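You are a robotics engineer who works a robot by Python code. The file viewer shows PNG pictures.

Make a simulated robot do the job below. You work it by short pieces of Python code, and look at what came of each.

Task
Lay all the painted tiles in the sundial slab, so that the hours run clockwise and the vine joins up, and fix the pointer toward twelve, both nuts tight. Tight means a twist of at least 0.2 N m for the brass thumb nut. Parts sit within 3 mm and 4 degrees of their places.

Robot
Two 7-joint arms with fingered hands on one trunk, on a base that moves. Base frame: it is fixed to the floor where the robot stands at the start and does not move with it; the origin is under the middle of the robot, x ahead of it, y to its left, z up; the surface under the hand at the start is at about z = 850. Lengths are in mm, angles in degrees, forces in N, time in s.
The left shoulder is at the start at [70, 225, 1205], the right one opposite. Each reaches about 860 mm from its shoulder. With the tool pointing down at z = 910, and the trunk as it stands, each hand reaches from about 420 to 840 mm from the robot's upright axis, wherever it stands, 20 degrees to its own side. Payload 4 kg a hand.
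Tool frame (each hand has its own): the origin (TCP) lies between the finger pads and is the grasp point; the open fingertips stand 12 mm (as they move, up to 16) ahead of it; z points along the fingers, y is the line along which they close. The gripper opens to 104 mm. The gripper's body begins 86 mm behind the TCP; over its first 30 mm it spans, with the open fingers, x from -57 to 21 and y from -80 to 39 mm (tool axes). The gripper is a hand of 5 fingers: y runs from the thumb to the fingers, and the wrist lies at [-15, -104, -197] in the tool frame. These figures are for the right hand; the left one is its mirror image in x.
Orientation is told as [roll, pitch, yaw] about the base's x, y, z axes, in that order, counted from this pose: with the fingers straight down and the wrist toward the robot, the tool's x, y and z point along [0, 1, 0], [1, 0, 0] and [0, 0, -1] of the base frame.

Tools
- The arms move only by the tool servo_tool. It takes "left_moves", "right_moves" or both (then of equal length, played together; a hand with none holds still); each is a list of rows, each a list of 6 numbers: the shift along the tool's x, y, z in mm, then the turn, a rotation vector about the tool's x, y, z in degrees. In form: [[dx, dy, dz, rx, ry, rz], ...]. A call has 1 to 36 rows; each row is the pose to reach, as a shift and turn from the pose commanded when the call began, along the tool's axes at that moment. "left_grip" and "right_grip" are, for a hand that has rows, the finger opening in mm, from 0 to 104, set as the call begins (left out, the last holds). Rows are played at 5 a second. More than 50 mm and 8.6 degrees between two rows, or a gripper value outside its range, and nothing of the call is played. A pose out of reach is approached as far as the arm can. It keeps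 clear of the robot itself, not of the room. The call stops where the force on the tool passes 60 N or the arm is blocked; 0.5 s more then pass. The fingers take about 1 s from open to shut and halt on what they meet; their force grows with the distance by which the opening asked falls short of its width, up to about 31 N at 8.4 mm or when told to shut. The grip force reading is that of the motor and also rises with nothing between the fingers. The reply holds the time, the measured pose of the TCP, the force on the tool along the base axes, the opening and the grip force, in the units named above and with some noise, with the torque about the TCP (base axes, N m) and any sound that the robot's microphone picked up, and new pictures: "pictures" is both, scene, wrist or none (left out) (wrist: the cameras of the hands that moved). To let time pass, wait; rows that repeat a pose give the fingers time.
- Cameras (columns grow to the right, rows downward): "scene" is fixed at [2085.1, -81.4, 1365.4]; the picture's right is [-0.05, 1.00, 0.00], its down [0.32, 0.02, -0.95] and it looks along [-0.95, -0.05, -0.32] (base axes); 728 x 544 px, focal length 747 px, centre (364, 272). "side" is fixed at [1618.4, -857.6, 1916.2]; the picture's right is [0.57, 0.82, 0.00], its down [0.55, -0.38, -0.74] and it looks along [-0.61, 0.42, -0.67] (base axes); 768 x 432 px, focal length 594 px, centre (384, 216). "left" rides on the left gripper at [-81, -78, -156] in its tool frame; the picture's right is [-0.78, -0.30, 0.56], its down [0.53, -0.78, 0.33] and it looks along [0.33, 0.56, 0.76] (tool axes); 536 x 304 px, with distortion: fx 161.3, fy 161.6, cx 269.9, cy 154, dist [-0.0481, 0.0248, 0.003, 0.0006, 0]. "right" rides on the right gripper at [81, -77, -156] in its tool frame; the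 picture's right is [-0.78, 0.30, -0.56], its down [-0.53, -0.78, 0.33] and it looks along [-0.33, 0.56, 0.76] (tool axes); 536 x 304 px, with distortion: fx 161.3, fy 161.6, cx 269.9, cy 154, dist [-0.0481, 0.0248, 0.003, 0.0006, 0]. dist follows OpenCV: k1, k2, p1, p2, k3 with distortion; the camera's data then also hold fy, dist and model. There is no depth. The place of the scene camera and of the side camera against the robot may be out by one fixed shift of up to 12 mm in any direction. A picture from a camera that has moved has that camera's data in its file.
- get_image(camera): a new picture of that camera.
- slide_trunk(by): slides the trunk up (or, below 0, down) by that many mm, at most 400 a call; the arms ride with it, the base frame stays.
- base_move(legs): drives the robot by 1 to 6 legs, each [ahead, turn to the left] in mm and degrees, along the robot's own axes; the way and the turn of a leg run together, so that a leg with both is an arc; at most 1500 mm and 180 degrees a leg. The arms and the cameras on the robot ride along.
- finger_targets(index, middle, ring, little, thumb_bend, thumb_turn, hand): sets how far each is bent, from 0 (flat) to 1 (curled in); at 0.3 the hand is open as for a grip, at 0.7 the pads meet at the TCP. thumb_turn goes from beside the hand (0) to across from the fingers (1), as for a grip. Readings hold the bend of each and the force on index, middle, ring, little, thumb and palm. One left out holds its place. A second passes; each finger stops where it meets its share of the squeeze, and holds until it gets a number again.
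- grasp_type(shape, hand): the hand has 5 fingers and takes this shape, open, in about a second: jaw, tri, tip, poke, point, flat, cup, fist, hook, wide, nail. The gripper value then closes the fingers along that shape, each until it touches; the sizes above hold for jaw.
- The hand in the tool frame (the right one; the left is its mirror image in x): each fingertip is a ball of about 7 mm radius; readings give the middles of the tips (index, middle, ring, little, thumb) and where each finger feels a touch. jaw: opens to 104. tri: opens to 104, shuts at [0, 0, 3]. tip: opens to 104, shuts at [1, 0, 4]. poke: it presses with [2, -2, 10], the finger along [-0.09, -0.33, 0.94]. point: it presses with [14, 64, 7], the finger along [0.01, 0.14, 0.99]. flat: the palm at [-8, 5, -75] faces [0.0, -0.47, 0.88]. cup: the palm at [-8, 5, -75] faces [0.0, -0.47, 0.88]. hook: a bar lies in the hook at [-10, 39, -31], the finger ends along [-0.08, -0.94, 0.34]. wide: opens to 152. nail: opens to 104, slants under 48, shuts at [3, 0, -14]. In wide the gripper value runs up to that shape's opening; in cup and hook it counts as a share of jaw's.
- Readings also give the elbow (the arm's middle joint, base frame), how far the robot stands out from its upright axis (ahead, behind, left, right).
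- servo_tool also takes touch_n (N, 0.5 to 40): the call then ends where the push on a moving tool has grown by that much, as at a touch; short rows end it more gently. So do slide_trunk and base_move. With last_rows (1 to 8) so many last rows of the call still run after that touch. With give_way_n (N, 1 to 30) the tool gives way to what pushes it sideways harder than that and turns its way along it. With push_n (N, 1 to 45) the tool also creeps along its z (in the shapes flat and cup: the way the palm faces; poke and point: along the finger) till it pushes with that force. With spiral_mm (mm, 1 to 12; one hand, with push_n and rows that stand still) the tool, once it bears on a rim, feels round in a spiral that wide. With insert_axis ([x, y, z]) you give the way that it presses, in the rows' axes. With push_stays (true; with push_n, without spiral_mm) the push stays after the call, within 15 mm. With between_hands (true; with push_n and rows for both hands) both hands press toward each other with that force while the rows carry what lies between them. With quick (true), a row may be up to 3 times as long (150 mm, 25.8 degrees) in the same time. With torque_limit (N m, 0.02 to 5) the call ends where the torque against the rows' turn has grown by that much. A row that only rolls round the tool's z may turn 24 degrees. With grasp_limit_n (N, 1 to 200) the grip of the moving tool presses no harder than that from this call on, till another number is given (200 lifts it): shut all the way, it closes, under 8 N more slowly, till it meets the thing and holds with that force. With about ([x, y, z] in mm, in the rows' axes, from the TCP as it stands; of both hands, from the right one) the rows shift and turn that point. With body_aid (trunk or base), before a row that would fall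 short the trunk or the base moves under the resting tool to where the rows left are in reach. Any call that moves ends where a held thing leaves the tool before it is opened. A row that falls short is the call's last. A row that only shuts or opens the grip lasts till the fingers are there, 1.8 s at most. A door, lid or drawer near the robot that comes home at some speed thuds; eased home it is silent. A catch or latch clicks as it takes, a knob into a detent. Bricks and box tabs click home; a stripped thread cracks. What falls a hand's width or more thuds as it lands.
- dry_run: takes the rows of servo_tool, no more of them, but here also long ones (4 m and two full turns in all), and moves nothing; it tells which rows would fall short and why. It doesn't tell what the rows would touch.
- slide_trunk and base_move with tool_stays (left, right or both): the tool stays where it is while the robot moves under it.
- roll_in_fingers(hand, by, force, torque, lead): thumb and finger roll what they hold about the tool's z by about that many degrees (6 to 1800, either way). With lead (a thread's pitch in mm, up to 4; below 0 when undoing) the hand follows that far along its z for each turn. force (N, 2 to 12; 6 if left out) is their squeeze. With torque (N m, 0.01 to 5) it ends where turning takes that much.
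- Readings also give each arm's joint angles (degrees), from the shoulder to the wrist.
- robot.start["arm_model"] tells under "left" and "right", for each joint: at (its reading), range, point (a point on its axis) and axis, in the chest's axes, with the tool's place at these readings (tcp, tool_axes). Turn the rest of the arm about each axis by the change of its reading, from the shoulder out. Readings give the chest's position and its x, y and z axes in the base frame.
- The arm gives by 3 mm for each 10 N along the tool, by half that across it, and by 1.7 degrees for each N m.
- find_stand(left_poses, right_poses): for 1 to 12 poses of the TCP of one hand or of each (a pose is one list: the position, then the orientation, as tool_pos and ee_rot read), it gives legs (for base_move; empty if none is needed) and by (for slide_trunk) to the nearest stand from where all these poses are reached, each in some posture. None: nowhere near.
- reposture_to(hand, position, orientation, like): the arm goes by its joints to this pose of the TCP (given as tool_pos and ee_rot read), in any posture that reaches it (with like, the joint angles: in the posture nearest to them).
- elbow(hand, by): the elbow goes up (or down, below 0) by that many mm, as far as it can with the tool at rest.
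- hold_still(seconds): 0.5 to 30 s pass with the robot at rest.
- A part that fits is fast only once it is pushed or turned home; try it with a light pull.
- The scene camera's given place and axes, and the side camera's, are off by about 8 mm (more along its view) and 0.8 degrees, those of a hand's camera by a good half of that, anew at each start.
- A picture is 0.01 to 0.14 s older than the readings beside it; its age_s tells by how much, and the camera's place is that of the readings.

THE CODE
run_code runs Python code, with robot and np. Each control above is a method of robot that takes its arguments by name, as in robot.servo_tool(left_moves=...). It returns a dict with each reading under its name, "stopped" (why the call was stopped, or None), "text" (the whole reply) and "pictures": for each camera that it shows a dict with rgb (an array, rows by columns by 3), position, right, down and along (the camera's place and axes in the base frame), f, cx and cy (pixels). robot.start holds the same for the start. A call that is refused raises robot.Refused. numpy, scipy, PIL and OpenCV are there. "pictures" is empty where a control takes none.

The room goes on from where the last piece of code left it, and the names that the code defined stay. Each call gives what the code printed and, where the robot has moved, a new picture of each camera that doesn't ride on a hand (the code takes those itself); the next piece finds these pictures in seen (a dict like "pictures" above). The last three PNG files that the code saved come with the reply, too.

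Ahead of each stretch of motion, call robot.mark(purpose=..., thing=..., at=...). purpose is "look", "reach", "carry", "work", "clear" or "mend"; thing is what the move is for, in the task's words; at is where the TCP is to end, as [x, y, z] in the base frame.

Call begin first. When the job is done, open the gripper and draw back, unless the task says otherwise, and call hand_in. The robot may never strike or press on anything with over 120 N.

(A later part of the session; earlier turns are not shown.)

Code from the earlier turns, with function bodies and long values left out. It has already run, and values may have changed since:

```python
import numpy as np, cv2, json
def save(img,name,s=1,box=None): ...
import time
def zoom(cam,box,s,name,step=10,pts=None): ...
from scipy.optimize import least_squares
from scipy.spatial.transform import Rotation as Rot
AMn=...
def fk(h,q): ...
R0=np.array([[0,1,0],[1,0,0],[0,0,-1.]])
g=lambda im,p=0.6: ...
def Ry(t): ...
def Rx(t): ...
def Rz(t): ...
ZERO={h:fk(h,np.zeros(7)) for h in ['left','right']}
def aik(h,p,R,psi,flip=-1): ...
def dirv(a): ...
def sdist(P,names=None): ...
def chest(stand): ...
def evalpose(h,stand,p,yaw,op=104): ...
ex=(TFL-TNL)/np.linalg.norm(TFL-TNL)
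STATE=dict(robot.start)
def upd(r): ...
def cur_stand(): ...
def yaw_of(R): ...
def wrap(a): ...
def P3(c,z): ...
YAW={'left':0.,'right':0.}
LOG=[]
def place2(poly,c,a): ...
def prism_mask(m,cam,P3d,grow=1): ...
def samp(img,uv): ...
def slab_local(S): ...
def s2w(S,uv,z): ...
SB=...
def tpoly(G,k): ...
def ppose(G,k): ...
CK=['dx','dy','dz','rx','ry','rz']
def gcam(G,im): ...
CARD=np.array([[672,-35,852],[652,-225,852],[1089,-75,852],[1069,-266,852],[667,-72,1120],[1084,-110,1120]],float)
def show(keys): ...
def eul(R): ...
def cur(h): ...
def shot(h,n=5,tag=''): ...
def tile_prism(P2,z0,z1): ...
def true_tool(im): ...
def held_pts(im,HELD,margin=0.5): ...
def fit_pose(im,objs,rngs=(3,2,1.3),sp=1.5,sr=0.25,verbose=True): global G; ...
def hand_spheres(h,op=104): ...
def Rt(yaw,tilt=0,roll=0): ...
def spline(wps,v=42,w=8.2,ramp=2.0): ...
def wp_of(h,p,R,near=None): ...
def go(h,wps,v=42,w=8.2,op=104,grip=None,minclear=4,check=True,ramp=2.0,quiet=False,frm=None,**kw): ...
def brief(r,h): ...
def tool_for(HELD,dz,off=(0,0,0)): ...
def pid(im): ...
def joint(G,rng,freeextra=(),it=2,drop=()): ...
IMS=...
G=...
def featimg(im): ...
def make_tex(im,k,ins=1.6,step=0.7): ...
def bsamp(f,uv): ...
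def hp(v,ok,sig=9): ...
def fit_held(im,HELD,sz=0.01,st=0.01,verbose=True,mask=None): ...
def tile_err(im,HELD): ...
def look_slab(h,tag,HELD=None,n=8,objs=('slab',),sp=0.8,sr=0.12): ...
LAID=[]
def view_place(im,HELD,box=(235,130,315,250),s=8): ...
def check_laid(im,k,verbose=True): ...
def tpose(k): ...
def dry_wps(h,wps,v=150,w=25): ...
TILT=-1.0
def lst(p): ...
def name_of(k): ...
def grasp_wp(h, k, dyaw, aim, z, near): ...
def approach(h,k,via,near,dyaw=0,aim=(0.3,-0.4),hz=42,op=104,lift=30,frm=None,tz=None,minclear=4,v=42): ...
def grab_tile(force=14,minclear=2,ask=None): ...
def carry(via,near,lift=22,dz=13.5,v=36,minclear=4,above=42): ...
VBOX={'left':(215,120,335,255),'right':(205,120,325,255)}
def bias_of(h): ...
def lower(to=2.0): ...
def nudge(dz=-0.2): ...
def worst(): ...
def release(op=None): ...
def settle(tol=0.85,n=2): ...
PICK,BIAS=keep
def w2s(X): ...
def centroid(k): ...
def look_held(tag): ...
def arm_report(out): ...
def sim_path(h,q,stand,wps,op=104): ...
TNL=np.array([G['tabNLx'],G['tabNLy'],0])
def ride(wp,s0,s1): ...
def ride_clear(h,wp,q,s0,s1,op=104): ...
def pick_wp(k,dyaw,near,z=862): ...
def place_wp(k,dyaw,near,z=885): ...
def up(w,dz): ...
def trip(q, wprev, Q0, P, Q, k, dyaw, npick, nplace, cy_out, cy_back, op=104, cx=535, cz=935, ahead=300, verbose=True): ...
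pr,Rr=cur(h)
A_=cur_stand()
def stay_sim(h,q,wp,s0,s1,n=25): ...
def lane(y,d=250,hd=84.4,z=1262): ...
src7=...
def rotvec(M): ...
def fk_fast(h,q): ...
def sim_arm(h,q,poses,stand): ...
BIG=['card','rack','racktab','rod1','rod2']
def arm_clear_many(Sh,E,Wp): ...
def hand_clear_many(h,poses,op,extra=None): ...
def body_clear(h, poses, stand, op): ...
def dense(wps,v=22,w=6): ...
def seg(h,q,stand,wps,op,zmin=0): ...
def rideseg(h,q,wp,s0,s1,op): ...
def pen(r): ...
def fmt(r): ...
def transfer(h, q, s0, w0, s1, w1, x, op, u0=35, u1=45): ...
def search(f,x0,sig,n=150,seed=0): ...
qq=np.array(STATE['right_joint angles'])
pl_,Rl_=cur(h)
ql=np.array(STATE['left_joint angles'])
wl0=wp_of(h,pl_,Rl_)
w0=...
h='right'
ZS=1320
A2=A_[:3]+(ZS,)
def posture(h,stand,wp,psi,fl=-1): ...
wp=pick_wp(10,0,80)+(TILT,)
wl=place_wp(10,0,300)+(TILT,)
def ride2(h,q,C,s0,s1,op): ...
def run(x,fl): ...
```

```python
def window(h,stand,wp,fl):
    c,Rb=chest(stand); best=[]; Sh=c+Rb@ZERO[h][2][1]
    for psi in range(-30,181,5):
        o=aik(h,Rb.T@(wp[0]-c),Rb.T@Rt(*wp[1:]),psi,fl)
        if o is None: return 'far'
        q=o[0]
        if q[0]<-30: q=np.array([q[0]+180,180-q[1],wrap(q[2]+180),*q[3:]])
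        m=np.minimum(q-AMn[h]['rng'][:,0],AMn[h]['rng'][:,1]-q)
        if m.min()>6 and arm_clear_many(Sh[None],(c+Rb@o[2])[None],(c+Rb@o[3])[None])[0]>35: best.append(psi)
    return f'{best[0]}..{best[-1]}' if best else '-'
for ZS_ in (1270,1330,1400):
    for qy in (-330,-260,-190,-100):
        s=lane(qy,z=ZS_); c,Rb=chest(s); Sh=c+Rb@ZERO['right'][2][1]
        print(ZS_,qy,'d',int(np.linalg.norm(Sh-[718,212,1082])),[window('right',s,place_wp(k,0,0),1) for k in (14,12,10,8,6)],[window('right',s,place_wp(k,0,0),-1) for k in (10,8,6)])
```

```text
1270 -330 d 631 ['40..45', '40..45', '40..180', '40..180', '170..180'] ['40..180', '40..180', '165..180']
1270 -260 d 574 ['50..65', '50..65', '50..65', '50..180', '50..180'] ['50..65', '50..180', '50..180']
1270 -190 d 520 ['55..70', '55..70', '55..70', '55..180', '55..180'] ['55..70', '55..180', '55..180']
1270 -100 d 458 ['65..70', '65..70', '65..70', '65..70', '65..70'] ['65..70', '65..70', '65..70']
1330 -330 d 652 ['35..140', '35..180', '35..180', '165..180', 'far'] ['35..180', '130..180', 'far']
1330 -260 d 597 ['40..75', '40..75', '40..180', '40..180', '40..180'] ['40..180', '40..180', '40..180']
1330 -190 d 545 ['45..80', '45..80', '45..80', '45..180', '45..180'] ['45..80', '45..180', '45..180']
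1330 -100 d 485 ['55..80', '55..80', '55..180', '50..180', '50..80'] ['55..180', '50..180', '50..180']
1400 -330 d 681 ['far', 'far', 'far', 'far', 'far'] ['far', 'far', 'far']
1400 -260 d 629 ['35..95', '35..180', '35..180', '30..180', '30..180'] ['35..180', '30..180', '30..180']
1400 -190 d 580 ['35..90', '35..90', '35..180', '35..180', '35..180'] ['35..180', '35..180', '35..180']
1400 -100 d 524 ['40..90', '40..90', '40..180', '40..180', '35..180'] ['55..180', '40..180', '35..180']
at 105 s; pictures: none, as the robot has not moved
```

```python
def windows(h,stand,wp):
    c,Rb=chest(stand); Sh=c+Rb@ZERO[h][2][1]; out=[]
    for fl in (-1,1):
        ok=[]
        for psi in range(0,151,5):
            o=aik(h,Rb.T@(wp[0]-c),Rb.T@Rt(*wp[1:]),psi,fl)
            if o is None: return 'far'
            q=o[0]
            if q[0]<-30: q=np.array([q[0]+180,180-q[1],wrap(q[2]+180),*q[3:]])
            m=np.minimum(q-AMn[h]['rng'][:,0],AMn[h]['rng'][:,1]-q)
            if m.min()>6 and arm_clear_many(Sh[None],(c+Rb@o[2])[None],(c+Rb@o[3])[None])[0]>25: ok.append(psi)
            elif ok: break
        out.append(f'{ok[0]}-{ok[-1]}' if ok else 'x')
    return '/'.join(out)
KS=[(13,0),(12,0),(14,0),(10,0),('lemon',180),(7,-90),(8,0),(6,0)]; print(KS)
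for ZS_ in (1320,):
  for hd in (-35,-60):
    for py in (-350,-480,-600):
        s=lane(py,hd=hd,z=ZS_); print('L',hd,py,[windows('left',s,pick_wp(k,d,0)) for k,d in KS])
  for hd in (20,45,84.4):
    for py in (-200,-330,-460):
        s=lane(py,hd=hd,z=ZS_); print('R',hd,py,[windows('right',s,pick_wp(k,d,0)) for k,d in KS])
  for hd in (-60,-35,-10):
    for py in (-200,-100,0):
        s=lane(py,hd=hd,z=ZS_); print('Lplace',hd,py,[windows('left',s,place_wp(k,d,0)) for k,d in KS])
  for hd in (30,55):
    for py in (-50,80,200):
        s=lane(py,hd=hd,z=ZS_); print('Rplace',hd,py,[windows('right',s,place_wp(k,d,0)) for k,d in KS])
```

```text
[(13, 0), (12, 0), (14, 0), (10, 0), ('lemon', 180), (7, -90), (8, 0), (6, 0)]
L -35 -350 ['55-150/x', '60-75/40-75', 'far', '5-5/x', '45-135/45-105', 'far', 'x/50-95', 'x/40-105']
L -35 -480 ['40-40/x', '60-150/30-150', 'far', '145-150/x', '50-125/50-95', 'far', 'x/50-95', 'x/40-100']
L -35 -600 ['10-40/0-25', 'far', 'far', '55-55/55-55', '50-105/50-105', 'far', '65-100/50-100', '35-105/35-105']
L -60 -350 ['15-20/x', '55-80/35-80', 'far', 'x/x', '50-125/50-90', '30-150/30-115', 'x/55-90', 'x/40-100']
L -60 -480 ['145-150/150-150', '5-20/5-45', '35-150/35-125', '140-150/x', '50-115/x', '35-150/35-110', 'x/x', 'x/40-95']
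L -60 -600 ['x/x', 'far', '35-140/35-120', 'x/x', '25-45/x', '30-150/30-115', 'x/5-40', '30-45/30-45']
R 20 -200 ['60-95/x', '40-150/40-115', 'far', '55-110/75-110', '50-110/50-110', 'far', '50-105/50-105', '45-150/35-150']
R 20 -330 ['55-95/55-85', 'far', 'far', '60-120/60-120', '50-110/50-110', 'far', '50-110/50-110', 'far']
R 20 -460 ['50-100/50-100', 'far', 'far', 'far', '50-130/50-100', 'far', '55-115/50-115', 'far']
R 45 -200 ['50-80/x', '45-125/45-110', 'far', '60-115/x', '20-45/0-20', 'far', '15-20/15-45', '40-130/35-130']
R 45 -330 ['60-95/x', '40-145/40-115', '60-150/20-150', '55-115/65-115', '40-45/x', '20-20/20-150', '50-70/50-70', '45-135/40-135']
R 45 -460 ['55-95/55-95', 'far', '60-100/30-100', '50-125/50-125', '50-125/50-75', '40-135/30-55', '50-120/50-120', '55-150/40-150']
R 84.4 -200 ['x/x', '0-10/0-10', 'far', '35-55/35-55', 'x/x', 'far', 'x/x', '60-85/60-85']
R 84.4 -330 ['x/x', '15-30/15-30', 'far', '55-115/x', 'x/x', 'far', 'x/x', '65-105/65-105']
R 84.4 -460 ['50-55/x', '35-140/35-115', '80-150/80-150', '55-115/x', 'x/x', '80-150/80-150', 'x/0-25', '95-130/10-15']
Lplace -60 -200 ['50-75/50-75', '50-75/50-75', '45-75/45-75', '55-80/50-80', 'far', 'far', '55-80/50-80', '50-75/50-75']
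Lplace -60 -100 ['0-10/0-75', '0-15/0-75', '5-5/0-75', '0-25/0-75', 'far', '0-0/0-5', '0-35/0-75', '0-5/0-30']
Lplace -60 0 ['15-20/0-85', '15-25/0-85', '15-15/0-85', '20-35/0-85', '60-130/60-130', '0-5/0-25', '30-85/0-40', '15-80/0-10']
Lplace -35 -200 ['110-150/35-45', '110-150/35-45', '45-45/35-45', '110-150/35-45', 'far', 'far', '30-30/30-45', '35-45/30-30']
Lplace -35 -100 ['50-50/50-50', '50-50/50-50', '50-50/50-50', '50-50/50-50', '55-150/20-150', '50-150/30-150', '45-50/45-50', '40-50/50-50']
Lplace -35 0 ['55-150/55-150', '55-150/55-150', '55-150/55-150', '55-150/55-150', '55-150/40-150', '50-150/40-150', '55-150/55-90', '55-150/55-130']
Lplace -10 -200 ['55-150/45-150', '55-150/45-150', '50-150/45-150', '55-150/45-150', 'far', 'far', '55-150/45-150', '45-150/45-105']
Lplace -10 -100 ['55-150/50-150', '55-150/50-150', '50-150/50-150', '55-150/50-150', 'far', 'far', '50-150/50-55', '50-150/50-140']
Lplace -10 0 ['55-150/50-150', '55-150/50-150', '50-150/50-150', '50-150/50-150', '60-150/40-150', '60-150/35-150', '50-150/50-90', '50-150/50-125']
Rplace 30 -50 ['x/45-75', '45-75/45-75', 'x/45-75', '45-75/45-75', 'far', 'far', '45-75/45-75', '45-75/45-75']
Rplace 30 80 ['x/50-80', 'x/50-80', 'x/50-80', '50-80/50-80', 'far', 'far', '50-80/50-80', '50-80/50-80']
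Rplace 30 200 ['x/55-80', 'x/55-80', 'x/55-80', '55-80/55-80', '45-115/45-115', '95-95/45-95', '55-80/55-80', '50-80/50-80']
Rplace 55 -50 ['x/50-80', 'x/50-80', '50-80/50-80', '50-80/50-80', 'far', 'far', '50-80/50-80', '50-80/50-80']
Rplace 55 80 ['x/55-80', 'x/55-80', '55-80/55-80', '65-80/55-80', '45-105/45-105', 'x/45-95', '55-80/55-80', '55-80/55-80']
Rplace 55 200 ['x/60-80', 'x/60-80', '60-65/60-80', '60-80/60-80', '50-95/50-95', 'x/50-90', '60-80/60-80', '60-80/x']
at 105 s; pictures: none, as the robot has not moved
```

```python
src=open('lib7.py').read().replace("M[:,3]=np.minimum((Qs[:,3]-12),rg[3,1]-Qs[:,3]+4)","M[:,3]=np.minimum((Qs[:,3]-12),rg[3,1]-Qs[:,3]+8); M[:,2]+=10")
exec(src); open('lib7.py','w').write(src)
ZS=1345; A2=A_[:3]+(ZS,); h='right'
def base_steps(s0,s1):
    d=np.array(s1[:2])-s0[:2]; L=np.linalg.norm(d)
    if L<15: return [s0,s1]
    a=np.degrees(np.arctan2(d[1],d[0])); mid=(s0[2]+s1[2])/2; a=mid+wrap(a-mid)
    if abs(a-mid)>90: a=a-180*np.sign(a-mid)
    return [s0,(s0[0],s0[1],a,s0[3]),(s1[0],s1[1],a,s1[3]),s1]
def rides(h,q,C,s0,s1,op):
    S=base_steps(s0,s1); R=[rideseg(h,q,ride(C,s0,a),a,b,op) for a,b in zip(S[:-1],S[1:])]
    return dict(R[0],ac=min(r['ac'] for r in R),hc=min(r['hc'] for r in R),n=sum(r['n'] for r in R)*0.7)
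def transfer(h,q,s0,w0,s1,w1,x,op,u0=35,u1=45,zlo=925):
    A=(np.array(x[0:3]),x[3],TILT); C=(np.array(x[4:7]),x[7],TILT); B=(np.array(x[8:11]),x[11],TILT); R=[]
    p1=[up(w0,u0),A,C]; q,r=seg(h,q,s0,[w0]+p1,op,w0[0][2]+u0+3); R.append(r)
    R.append(rides(h,q,C,s0,s1,op)); C2=ride(C,s0,s1)
    q,r=seg(h,q,s1,[C2,B,up(w1,u1),w1],op,w1[0][2]+u1+3); R.append(r)
    R[0]['n']+=sum(2*max(0,zlo-x[i]) for i in (2,6,10))
    return q,R,(p1,[B])
def plan_transfer(h,q,s0,w0,s1,w1,op=104,n=260,u0=35,u1=45,turns=(0,-1,1),verbose=True,rad=360,seed=0):
    res=[]; c0=np.array(s0[:2]); dh=s1[2]-s0[2]; sg=-1 if h=='right' else 1
    base=w0[1]+dh+wrap(w1[1]-w0[1]-dh)
    for t in turns:
        y1=base+360*t
        if abs(y1-w0[1]-dh)>275: continue
        w=(w1[0],y1,TILT); f=lambda x:sum(pen(r) for r in transfer(h,q,s0,w0,s1,w,x,op,u0,u1)[1]); cand=[]
        for ang,fr,z in [(20,0.5,950),(5,0.25,950),(5,0.75,950),(30,0.25,990),(30,0.75,990),(-10,0.5,950),(20,0.5,1150)]:
            C=P3(c0+(rad if z<1100 else 520)*dirv(s0[2]+sg*ang),z); cy=w0[1]+(y1-dh-w0[1])*fr; C2=ride((C,cy),s0,s1)
            x0=np.concatenate([P3((w0[0]*0.55+C*0.45)[:2],z),[(w0[1]+cy)/2],C,[cy],P3((C2[0]*0.45+w1[0]*0.55)[:2],z),[(C2[1]+y1)/2]]); cand.append((f(x0),x0))
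        cand.sort(key=lambda c:c[0]); res.append((cand[0][0],cand,f,w))
    res2=[]
    for _,cand,f,w in res:
        for c in cand[:2]:
            x,b=search(f,c[1],[35,35,25,22]*3,n=n//4,seed=seed); res2.append((b,x,f,w))
    res2.sort(key=lambda c:c[0]); b,x,f,w=res2[0]; x,b=search(f,x,[30,30,20,18]*3,n=n,seed=seed+1)
    q2,R,path=transfer(h,q,s0,w0,s1,w,x,op,u0,u1)
    if verbose:
        print(f'cost {b:.0f} yaw {w0[1]:.0f}->{w[1]:.0f}',np.round(x).astype(int).tolist()); [print('   ',fmt(r)) for r in R]
    return q2,w,path,b
t0=time.time()
wp=pick_wp(10,0,80)+(TILT,); Q=lane(-190,hd=80,z=ZS); P1=lane(-190,hd=25,z=ZS)
q0=posture(h,A2,wp,75,-1); print(np.round(q0))
q,w,path,b=plan_transfer(h,q0,A2,wp,Q,place_wp(10,0,0),n=120)
q,w,path,b=plan_transfer(h,q,Q,w,P1,pick_wp(13,0,0),n=120)
q,w,path,b=plan_transfer(h,q,P1,w,Q,place_wp(13,0,0),n=120)
print(time.time()-t0)
```

```text
[  73.    1. -129.   97.   43.  -20.   29.]
cost 49 yaw 82->-61 [537, -228, 1093, 17, 546, -427, 1156, -31, 555, 246, 1095, 46]
    m15(J4) arm 124 racktab hand 64 card body 47 err 1 dq 4 n 17 q [104, 67, -105, 130, 56, -77, 81]
    m90(J0) arm 174 card hand 26 card body 99 err 0 dq 0 n 16 q [104, 67, -105, 130, 56, -77, 81]
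    m14(J7) arm 68 card hand 39 stud1 body 211 err 1 dq 5 n 16 q [69, 60, -109, 70, 76, -86, 158]
cost 40 yaw -61->4 [579, 137, 951, 5, 372, 130, 953, 59, 577, -240, 936, 1]
    m14(J7) arm 60 card hand 30 stud1 body 52 err 1 dq 7 n 14 q [76, 36, -126, 136, 20, -97, 135]
    m90(J0) arm 60 card hand 43 card body 99 err 0 dq 0 n 6 q [76, 36, -126, 136, 20, -97, 135]
    m16(J4) arm 45 racktab hand 31 card body 52 err 1 dq 5 n 6 q [74, 49, -135, 117, 8, -69, 131]
cost 67 yaw 4->267 [478, -227, 929, 54, 470, -29, 929, 117, 431, 187, 929, 213]
    m11(J4) arm 46 racktab hand 26 card body 52 err 1 dq 5 n 14 q [97, 13, -143, 111, 2, -7, 80]
    m90(J0) arm 66 card hand 93 card body 99 err 0 dq 0 n 6 q [97, 13, -143, 111, 2, -7, 80]
    m11(J3) arm 105 card hand 288 stud2 body 127 err 1 dq 7 n 17 q [87, 51, -145, 69, -64, 76, -1]
41.65888595581055
at 105 s; pictures: none, as the robot has not moved
```

```python
robot.mark(purpose='clear',thing='vine tile (cherry)',at=lst(cur('left')[0]+[0,0,83]))
r=upd(robot.slide_trunk(by=83)); brief(r,'left'); A2=cur_stand(); print(A2)
h='right'; q0=np.array(STATE['right_joint angles']); p0,R_=cur(h); wp=pick_wp(10,0,80)+(TILT,)
for ws,psi in [((np.array([500,-230,1190.]),40,0),70),((np.array([490,-150,1190.]),55,0),70),((np.array([510,-300,1200.]),25,0),75)]:
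    q1=posture(h,A2,ws,psi,-1); c,Rb=chest(A2); L=[fk_fast(h,q0+(q1-q0)*f) for f in np.linspace(0,1,15)]; T=np.array([c+Rb@l[0] for l in L]); E=np.array([c+Rb@l[2][3] for l in L])
    u=(ws[0]-p0)/np.linalg.norm(ws[0]-p0); dev=np.linalg.norm(np.cross(T-p0,u),axis=1).max()
    q2,r2=seg(h,q1,A2,[ws,up(wp,70),up(wp,42),wp],104,910)
    print(np.round(q1),'dev',round(dev),'zmin',T[:,2].min().round(),'xmax',T[:,0].max().round(),'elbow',E[:,2].min().round(),fmt(r2))
```

```text
t 106.6  | [594.8 212.3 965.9] yaw -77.4 read [595.6, 212.4, 966.2] F [0.3, 0.7, -0.2] gap 70.5 ff [0.0, 0.0, 0.0] q [ 58  94 -96 116 116 -29 -66] elb [ 399  484 1345] 
(165.7, -26.2, np.float64(-17.583366488560305), 1344.7)
[ 128.   52. -122.  137.   88.  -40.   29.] dev 64 zmin 1190.0 xmax 545.0 elbow 1331.0 m15(J4) arm 110 racktab hand 115 card body 36 err 1 dq 4 n 13 q [73, 1, -129, 97, 43, -20, 29]
[ 119.   40. -111.  135.   90.  -39.   25.] dev 52 zmin 1190.0 xmax 553.0 elbow 1310.0 m17(J4) arm 104 racktab hand 120 card body 35 err 1 dq 4 n 12 q [72, 2, -127, 97, 46, -21, 24]
[ 132.   62. -125.  136.   86.  -46.   32.] dev 77 zmin 1200.0 xmax 545.0 elbow 1341.0 m14(J4) arm 112 racktab hand 110 card body 36 err 1 dq 4 n 15 q [74, 0, -129, 97, 42, -19, 30]
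at 107 s; pictures: scene, side
```

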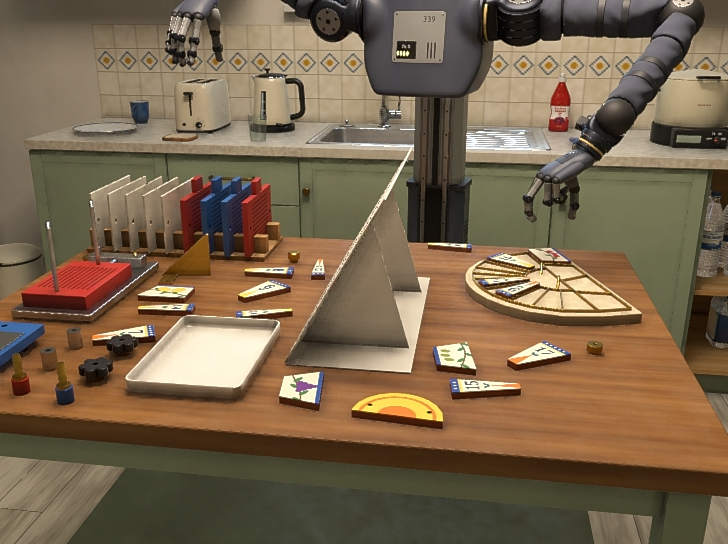

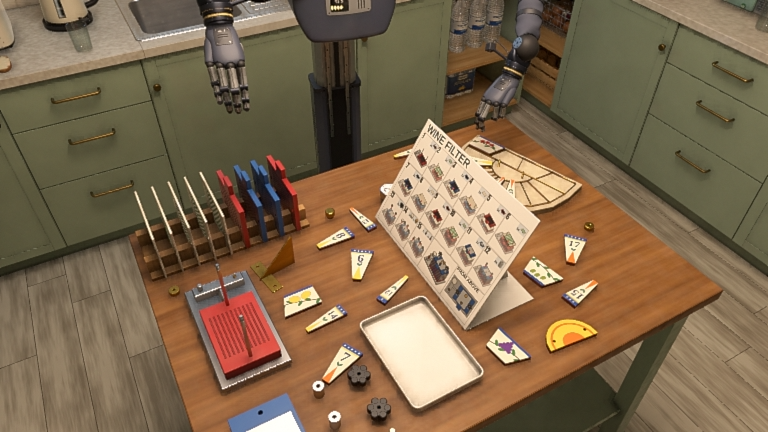

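```python
robot.mark(purpose='reach',thing='hour tile 10',at=lst(wp[0]))
r=upd(robot.grasp_type(shape='tri',hand='right')); print(r['right_fingertips'])
ws=(np.array([510,-140,1190.]),55,0); q1=posture(h,A2,ws,70,-1)
r=upd(robot.reposture_to(hand='right',position=ws[0].tolist(),orientation=[0,0,55],like=np.round(q1,1).tolist())); brief(r,h)
imr1=shot(h,6,'rhigh'); 
im=approach(h,10,[(up(wp,85)[0],78,TILT)],near=82,lift=0)
print(STATE['right_fingertips'])
save(imr1['rgb'],'b.png',2.2)
```

```text
[[9.5, 57.6, 2.4], [-8.4, 59.6, 4.7], [-25.1, -7.5, -51.7], [-37.2, -8.2, -57.4], [-0.1, -58.7, 2.6]]
t 112.2  | [ 509.2 -141.6 1187.7] yaw 55.1 read [510.0, -140.4, 1190.5] F [-0.2, 1.4, -0.1] gap 102.2 ff [0.0, 0.1, 0.0] q [ 114   38 -106  131   89  -42   24] elb [ 348 -517 1453] 
rows 10 clear (100.7, 'card', 0.0) t 114.8  | [472.2  19.3 905.2] yaw 81.8 read [471.7, 18.3, 907.0] F [-0.6, 0.3, 0.3] gap 102.2 ff [0.0, 0.0, 0.0] q [  73    5 -120  103   53  -28   17] elb [ 460 -367 1241] 
table 10 [(np.float64(474.06), np.float64(2.1), np.float64(0.11)), (np.float64(15.15), np.float64(-1.42), np.float64(0.28)), (np.float64(81.92), np.float64(0.29), np.float64(0.24))] n 29 rms 0.13
[[9.5, 57.6, 2.4], [-8.4, 59.6, 4.7], [-24.7, -6.9, -55.4], [-36.4, -8.9, -60.8], [0.4, -59.5, 2.2]]
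at 115 s; pictures: scene, side, a.png, b.png
```

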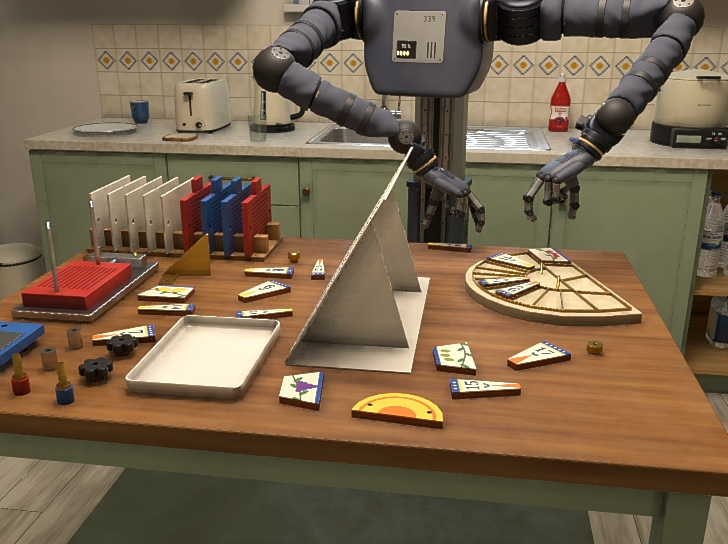

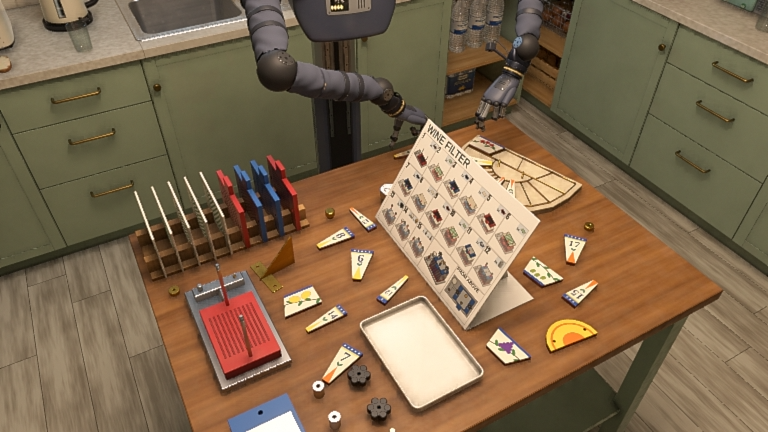

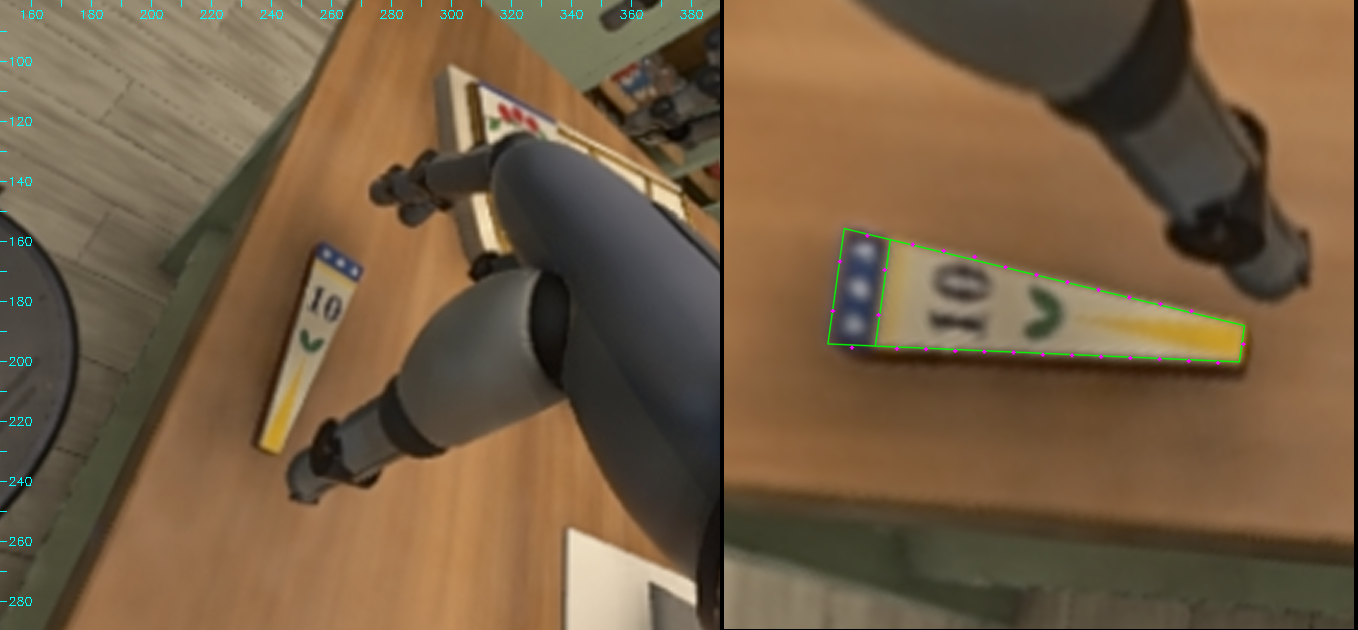

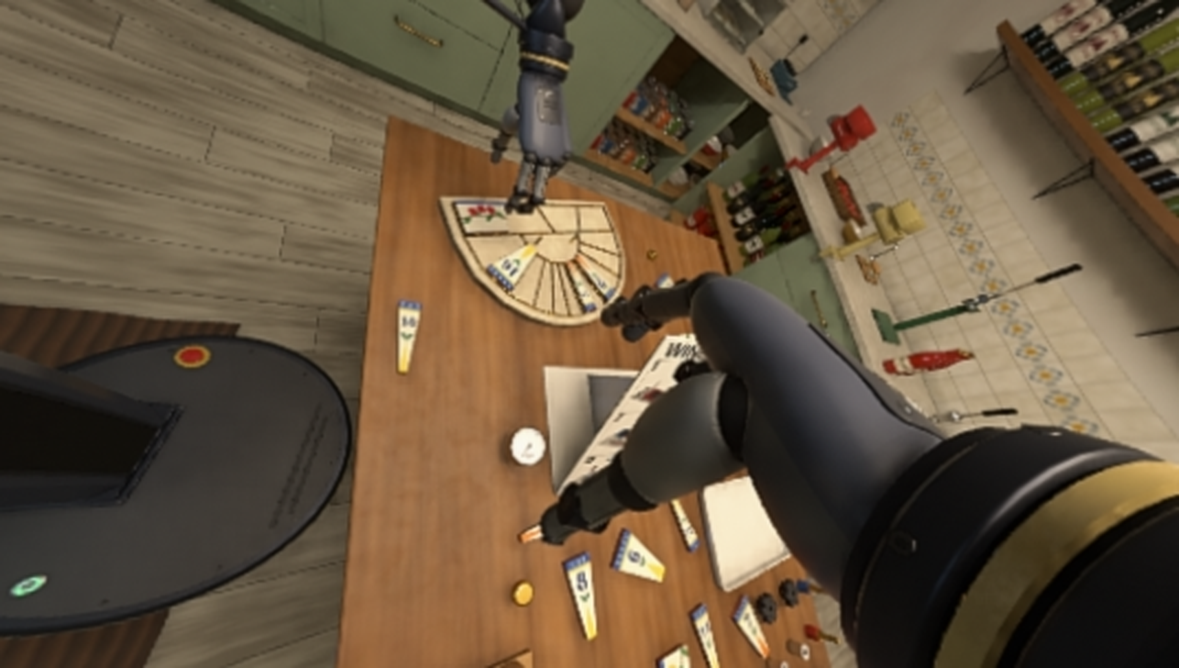

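```python
imh10=PICK['im']
def tipfit(im,guess,r0):
    # dark disc against the wood: fit a circle to the outer arc
    c=np.array(guess[:2],float); f=im['rgbf']
    for it in range(3):
        P=[]
        for a in np.radians(np.linspace(guess[2],guess[3],15)):
            d=np.array([np.cos(a),np.sin(a)]); s=np.arange(r0-2.5,r0+2.5,0.1); pr=samp(f,(c+d*s[:,None])[None])[0][:,0]; gr=np.clip(np.gradient(pr),0,None)**2; P.append(c+d*(gr@s/gr.sum()))
        P=np.array(P); c=least_squares(lambda c:np.linalg.norm(P-c,axis=1)-r0,c).x
    return c
tl=[tipfit(LOG[0],(262.2,142.6,-40,120),4.7),tipfit(LOG[0],(252.4,149.7,-30,130),4.6)]
tr=[tipfit(imh10,(277,143,60,220),4.7),tipfit(imh10,(287,150,50,210),4.6)]; print(tl,tr)
TT=np.array([[9.1,58.0,3.2],[-8.9,58.9,4.1]])
LOG[0]['tips'][:2]=TT*[-1,1,1]; imh10['tips'][:2]=TT
TIPS=[(LOG[0],i,tl[i]) for i in (0,1)]+[(imh10,i,tr[i]) for i in (0,1)]
G['x11'],G['y11'],G['a11']=493.8,323.3,-99.2; G['x16'],G['y16'],G['a16']=536.3,-118.2,-115.2
bytag=lambda t:[q for q in LOG if q['tag']==t][0]
for q in (imr1,imh10):
    cam=gcam(G,q); q['mask0']=q['mask'].copy()
    for k in LAID: prism_mask(q['mask'],cam,tile_prism(place2(tpoly(G,k),*ppose(G,k)),G['zf'],G['zf']+G['th']),1)
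    pl_,Rl_=cur('left'); S=hand_spheres('left',70); prism_mask(q['mask'],cam,pl_+S[:,:3]@Rl_.T,4); prism_mask(q['mask'],cam,CARD)
new=[(imr1,['slab']+[('table',k) for k in (10,8,6,14,7,12)]),(imh10,['slab',('table',10)]),(bytag('hoverP9'),['slab']),(bytag('hoverP16'),['slab']),(bytag('hoverPcherry'),['slab']),
     (bytag('hover9'),[('table',9)]),(bytag('hover16'),[('table',16)]),(bytag('hovercherry'),[('table','cherry')])]
for q,_ in new: pid(q)
IMS+=new
for rng in [2.5,1.3]: G,sd_,OB=joint(G,rng)
show(list(SB)+['zt','gap','bias']); show(['left'+k for k in CK]); show(['right'+k for k in CK])
for q in (imr1,imh10): print(q['tag'],np.round([G[q['pid']+k] for k in CK],2),np.round(true_tool(q)[0],1))
print(tpose(10)); make_tex(imh10,10)
```

```text
[array([262.53676613, 142.52363776]), array([252.56015256, 149.71167288])] [array([277.22585766, 143.72114147]), array([286.77082904, 150.68060761])]
n 1883 med 0.24
n 1767 med 0.24
{'cx': (718.35, 0.52), 'cy': (212.33, 0.5), 'phi': (-77.08, 0.08), 'zf': (869.15, 0.67), 'hs': (7.99, 0.36), 'ws': (2.5, 0.0), 'R1': (63.07, 0.15), 'R2': (165.08, 0.28), 'H': (60.29, 0.14), 'lat': (43.0, 0.08), 'd0i': (70.53, 0.42), 'd0o': (92.29, 0.79), 'd1i': (10.27, 0.54), 'd1o': (-7.94, 0.31), 'd2i': (-87.97, 0.55), 'd2o': (-69.96, 0.36), 'R3': (178.99, 0.3), 'H3': (73.7, 0.16), 'zt': (851.49, 0.65), 'gap': (1.94, 0.06), 'bias': (0.24, 0.03)}
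{'leftdx': (1.37, 0.48), 'leftdy': (1.42, 0.49), 'leftdz': (6.04, 0.7), 'leftrx': (0.06, 0.07), 'leftry': (0.11, 0.07), 'leftrz': (-0.34, 0.07)}
{'rightdx': (-3.41, 0.7), 'rightdy': (-0.52, 0.71), 'rightdz': (-0.76, 0.96), 'rightrx': (-0.2, 0.12), 'rightry': (0.21, 0.12), 'rightrz': (-0.2, 0.1)}
rhigh [ 0.55 -0.69  0.24  0.03  0.05 -0.04] [ 510.  -140.9 1188.2]
hover10 [-0.13 -0.63 -0.39  0.04  0.03  0.05] [471.7  19.7 905.7]
(array([472.50559007,  16.80027977]), np.float64(81.7139363779061))
at 115 s; pictures: none, as the robot has not moved
```

```python
def slab_edges(S):
    segs,out=slab_local(S); o=np.stack([out,np.roll(out,-1,0)],1)
    return np.concatenate([s2w(S,segs,S['zf']+S['hs']/2),s2w(S,o,S['zf']-S['zo'])]),len(segs)
G['zf']+=1.3; G['zo']=1.3; G['hs']=5.4
G,sd_,OB=joint(G,1.3,('zo',),drop=('hs',)); show(['cx','cy','phi','zf','zo','R1','R2','R3','zt']); make_tex(imh10,10)
Q=lane(-190,hd=80,z=A2[3]); P1=lane(-190,hd=25,z=A2[3])
grab_tile()
h='right'; q=np.array(STATE['right_joint angles']); w0=wp_of(h,*cur(h))
q2,w,path,b=plan_transfer(h,q,cur_stand(),w0,Q,place_wp(10,0,0),n=250,u0=25)
zoom(g(PICK['imc']['rgb'],0.8),VBOX['right'],5,'a.png')
```

```text
n 2007 med 0.23
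{'cx': (718.3, 0.51), 'cy': (212.34, 0.49), 'phi': (-77.07, 0.07), 'zf': (870.2, 0.65), 'zo': (1.09, 0.14), 'R1': (63.06, 0.13), 'R2': (165.05, 0.25), 'R3': (178.97, 0.28), 'zt': (851.5, 0.64)}
rows 12 clear (94.8, 'gauge', 0.86) t 117.9 stopped in row 12 (right hand): the force on the tool changed by as much as was asked; the | [473.5  14.4 859.2] yaw 81.8 read [472.9, 14.8, 859.8] F [-0.7, -0.1, 0.7] gap 102.2 ff [0.1, 0.7, 0.1] q [  65    6 -120   97   51  -26   11] elb [ 442 -367 1201] 
t 118.8  | [473.7  14.6 860.6] yaw 81.7 read [472.8, 15.4, 860.3] F [0.1, -0.2, 2.6] gap 94.6 ff [8.0, 5.1, 14.1] q [  66    6 -120   97   51  -26   11] elb [ 442 -367 1201] 
[[8.8, 49.8, 0.3], [-9.1, 50.2, 4.6], None, None, [0.2, -47.8, -0.8]]
z by pose -0.84 held fit closed10 dx dy dz da dpitch droll [ 0.66 -2.58  0.    0.38 -0.   -0.  ] ncc 0.961 n 2382
held fit closed10 dx dy dz da dpitch droll [-0.34  0.26  0.49  0.08 -0.   -0.  ] ncc 0.963 n 2273
in tool [-0.82  2.31 -0.25]
cost 49 yaw 82->-61 [524, -194, 1110, 35, 564, -380, 1162, -21, 655, 164, 1071, 11]
    m16(J4) arm 98 racktab hand 77 card body 48 err 1 dq 3 n 16 q [96, 61, -94, 130, 56, -78, 76]
    m90(J0) arm 174 card hand 31 card body 99 err 0 dq 0 n 16 q [96, 61, -94, 130, 56, -78, 76]
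    m14(J7) arm 62 card hand 38 stud1 body 195 err 1 dq 5 n 17 q [65, 60, -102, 69, 73, -88, 158]
at 119 s; pictures: scene, side, a.png
```

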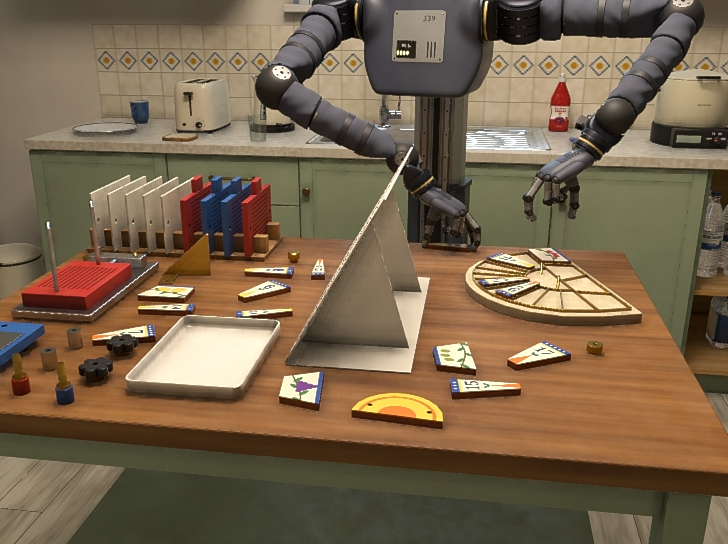

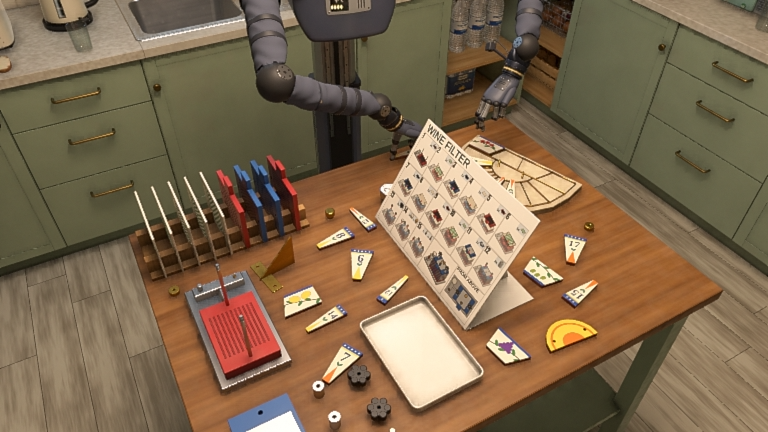

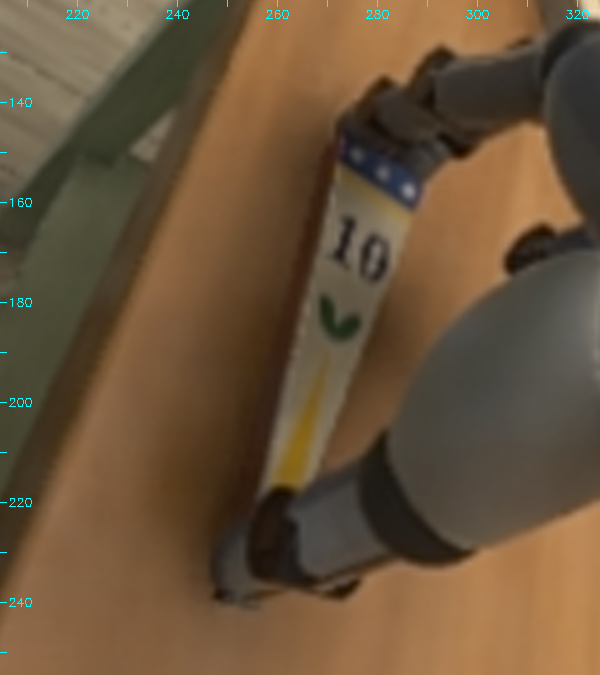

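```python
src8=r'''
TZH={'left':10.6,'right':9.3}
def simcheck(h,wps,op,frm=None,lim=25):
    w0=wp_of(h,*(frm or cur(h))); q,r=seg(h,np.array(STATE[h+'_joint angles']),cur_stand(),[w0]+wps,op,2000)
    if r['ac'][0]<lim or r['err']>4: raise Exception('sim: '+fmt(r))
    return r
def base_now():
    s=cur_stand(); b=STATE['robot x, y, heading']; return (b[0],b[1],b[2],s[3])
def drive(s1,h=None,op=104):
    s0=base_now(); s1=tuple(s1[:3])+(s0[3],); S=base_steps(s0,s1)
    if h:
        r=rides(h,np.array(STATE[h+'_joint angles']),wp_of(h,*cur(h)),s0,s1,op)
        if r['ac'][0]<25 or r['hc'][0]<15: raise Exception('ride: '+fmt(r))
    legs=[]
    for a,b in zip(S[:-1],S[1:]):
        d=np.array(b[:2])-a[:2]; L=d@dirv(a[2]) if len(S)>2 else 0; t=b[2]-a[2]
        if abs(L)>8: legs.append([round(float(L),1),0])
        elif abs(t)>1.5: legs.append([0,round(float(t),1)])
    if not legs: return
    r=upd(robot.base_move(legs=legs)); print('legs',legs,'->',r['robot x, y, heading'],r['stopped'] or '','edge dist %.0f'%((TNL[:2]-r['robot x, y, heading'][:2])@ex[:2]))
    for hh in YAW: YAW[hh]+=wrap(r['robot x, y, heading'][2]-s0[2])
    if r['stopped']: raise Exception(r['stopped'])
def carry_trip(path,s1,w,dz=16,above=42):
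    h,k,H=PICK['h'],PICK['k'],PICK['H']; op=PICK['op']-7
    robot.mark(purpose='carry',thing=name_of(k),at=lst(tool_for(H,4)[0]))
    simcheck(h,path[0],op); r=go(h,path[0],v=38,ramp=3,op=op)
    if r[h+'_finger forces'][4]<3: raise Exception('lost it')
    drive(s1,h,op)
    wps=path[1]+[wp_of(h,*tool_for(H,above),near=w[1]),wp_of(h,*tool_for(H,dz),near=w[1])]
    print('   sim',fmt(simcheck(h,wps,op))); r=go(h,wps,v=38,ramp=3,op=op,minclear=3)
    if r[h+'_finger forces'][4]<3: raise Exception('lost it')
    return look_held(f'hoverP{k}')
def reach_trip(h,k,path,s1,w,dyaw=0,aim=(0.3,0.3),op=104,tz=None,hz=42,minclear=4):
    robot.mark(purpose='reach',thing=name_of(k),at=lst(w[0])); tz=TZH[h] if tz is None else tz
    simcheck(h,path[0],104); go(h,path[0],op=max(op,PICK['op']))
    drive(s1,h,104)
    print('   sim',fmt(simcheck(h,path[1]+[grasp_wp(h,k,dyaw,aim,G['zt']+tz+hz,w[1])],op)))
    return approach(h,k,path[1],near=w[1],dyaw=dyaw,aim=aim,op=op,lift=0,tz=tz,hz=hz,minclear=minclear)
def look_slab(h,tag,HELD=None,n=8,objs=('slab',),sp=1.2,sr=0.13):
    im=shot(h,n,tag); im['mask0']=im['mask'].copy()
    for it in range(2):
        cam=gcam(G,im); im['mask']=im['mask0'].copy()
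        if HELD is not None: prism_mask(im['mask'],cam,held_pts(im,HELD),2)
        for k in LAID: prism_mask(im['mask'],cam,tile_prism(place2(tpoly(G,k),*ppose(G,k)),G['zf'],G['zf']+G['th']),0)
        fit_pose(im,list(objs),rngs=(4,2.5) if it==0 else (1.5,1.3),sp=sp,sr=sr,verbose=it==1)
    return im
'''
exec(src8); open('lib8.py','w').write(src8)
VBOX['right']=(205,120,325,255); PICK['tz']=9.3
carry_trip(path,Q,w)
```

```text
rows 19 clear (80.0, 'card', 0.62) t 123.0  | [ 561.  -378.  1164.4] yaw -21.5 read [561.5, -377.2, 1164.3] F [-0.8, 0.3, 0.2] gap 91.5 ff [9.4, 5.2, 14.7] q [ 94  62 -93 131  55 -79  77] elb [ 244 -580 1361] 
legs [[0, 104.3], [-165.7, 0], [0, -6.8]] -> [159.8, -185.6, 80.7]  edge dist 246
   sim m14(J7) arm 67 card hand 198 card body 190 err 1 dq 5 n 17 q [64, 62, -101, 71, 73, -89, 158]
rows 21 clear (29.3, 'stud1', 0.95) t 134.8  | [772.4 114.6 895.9] yaw -61.6 read [772.2, 115.0, 896.4] F [-0.4, 0.2, -0.2] gap 90.2 ff [9.7, 4.9, 14.5] q [  64   62 -100   71   73  -90  158] elb [ 695  -50 1271] 
pose fit hoverP10 n 119 rms 0.23 tool [770.1 116.1 895.4] [ -0.68  -1.23 -61.75] shift [-2.3  1.5 -0.6] sd [0.2  0.3  0.16 0.08 0.07 0.06]
held fit hoverP10 dx dy dz da dpitch droll [-0.04  0.02  0.05  0.09 -0.06  0.72] ncc 0.953 n 2239
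   err (array([-3.03, -2.2 , 15.48]), array([ 0.49, -0.14, -0.5 ]))
at 135 s; pictures: scene, side, b.png
```

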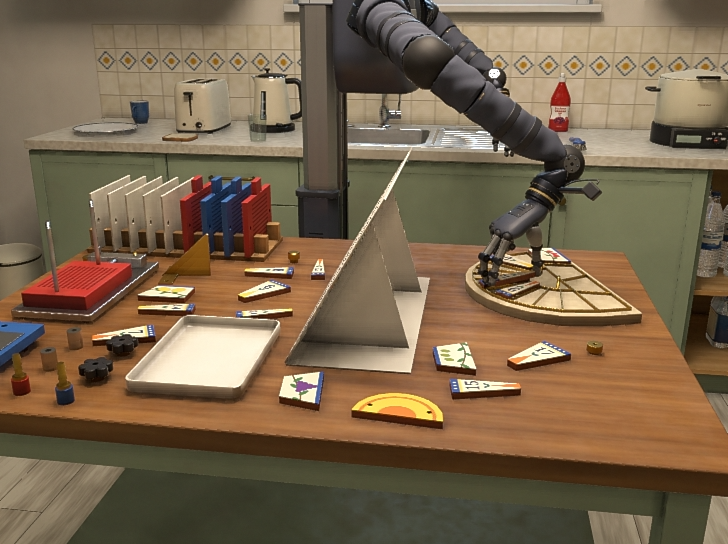

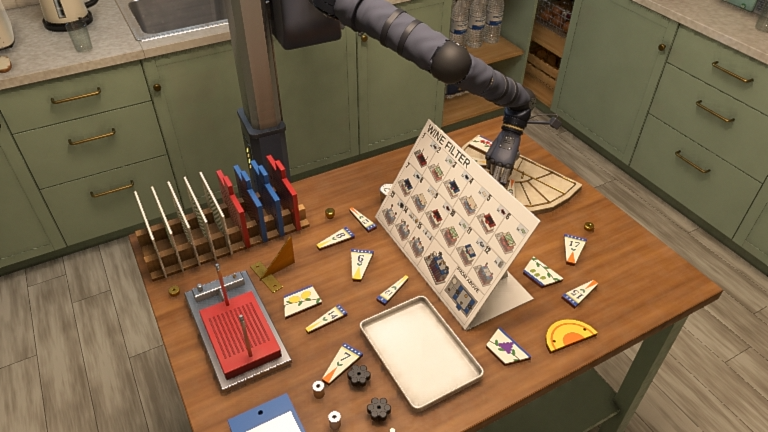

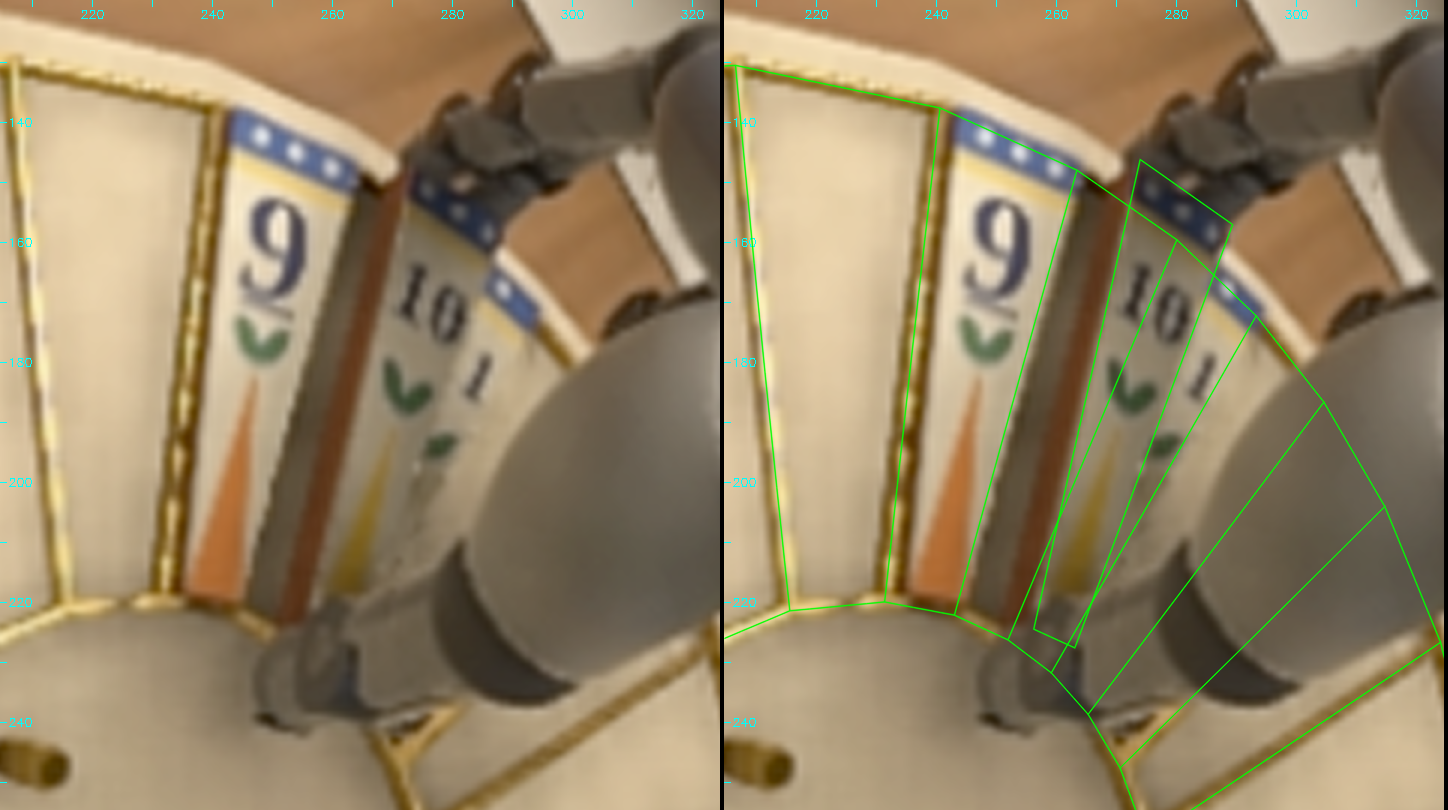

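```python
import inspect,os
lower(); ok=settle(); print(ok, PICK['e'])
```

```text
rows 7 clear (26.7, 'stud1', 0.0) t 136.8 stopped in row 7 (right hand): the force on the tool changed by as much as was asked; the  | [776.2 113.4 884.7] yaw -62.1 read [774.9, 113.7, 885.7] F [0.4, -0.8, 1.1] gap 90.2 ff [9.6, 6.1, 14.5] q [  62   61 -100   70   72  -88  159] elb [ 694  -46 1264] 
pose fit touchP10 n 107 rms 0.19 tool [774.1 114.4 884.2] [ -0.16  -1.11 -62.2 ] shift [-2.1  1.  -0.4] sd [0.2  0.3  0.14 0.08 0.07 0.06]
   err (array([0.43, 0.27, 4.32]), array([ 0.17, -0.03,  0.02]))
   worst edge 0.47
True (array([0.43, 0.27, 4.32]), array([ 0.17, -0.03,  0.02]))
at 137 s; pictures: scene, side, b.png
```

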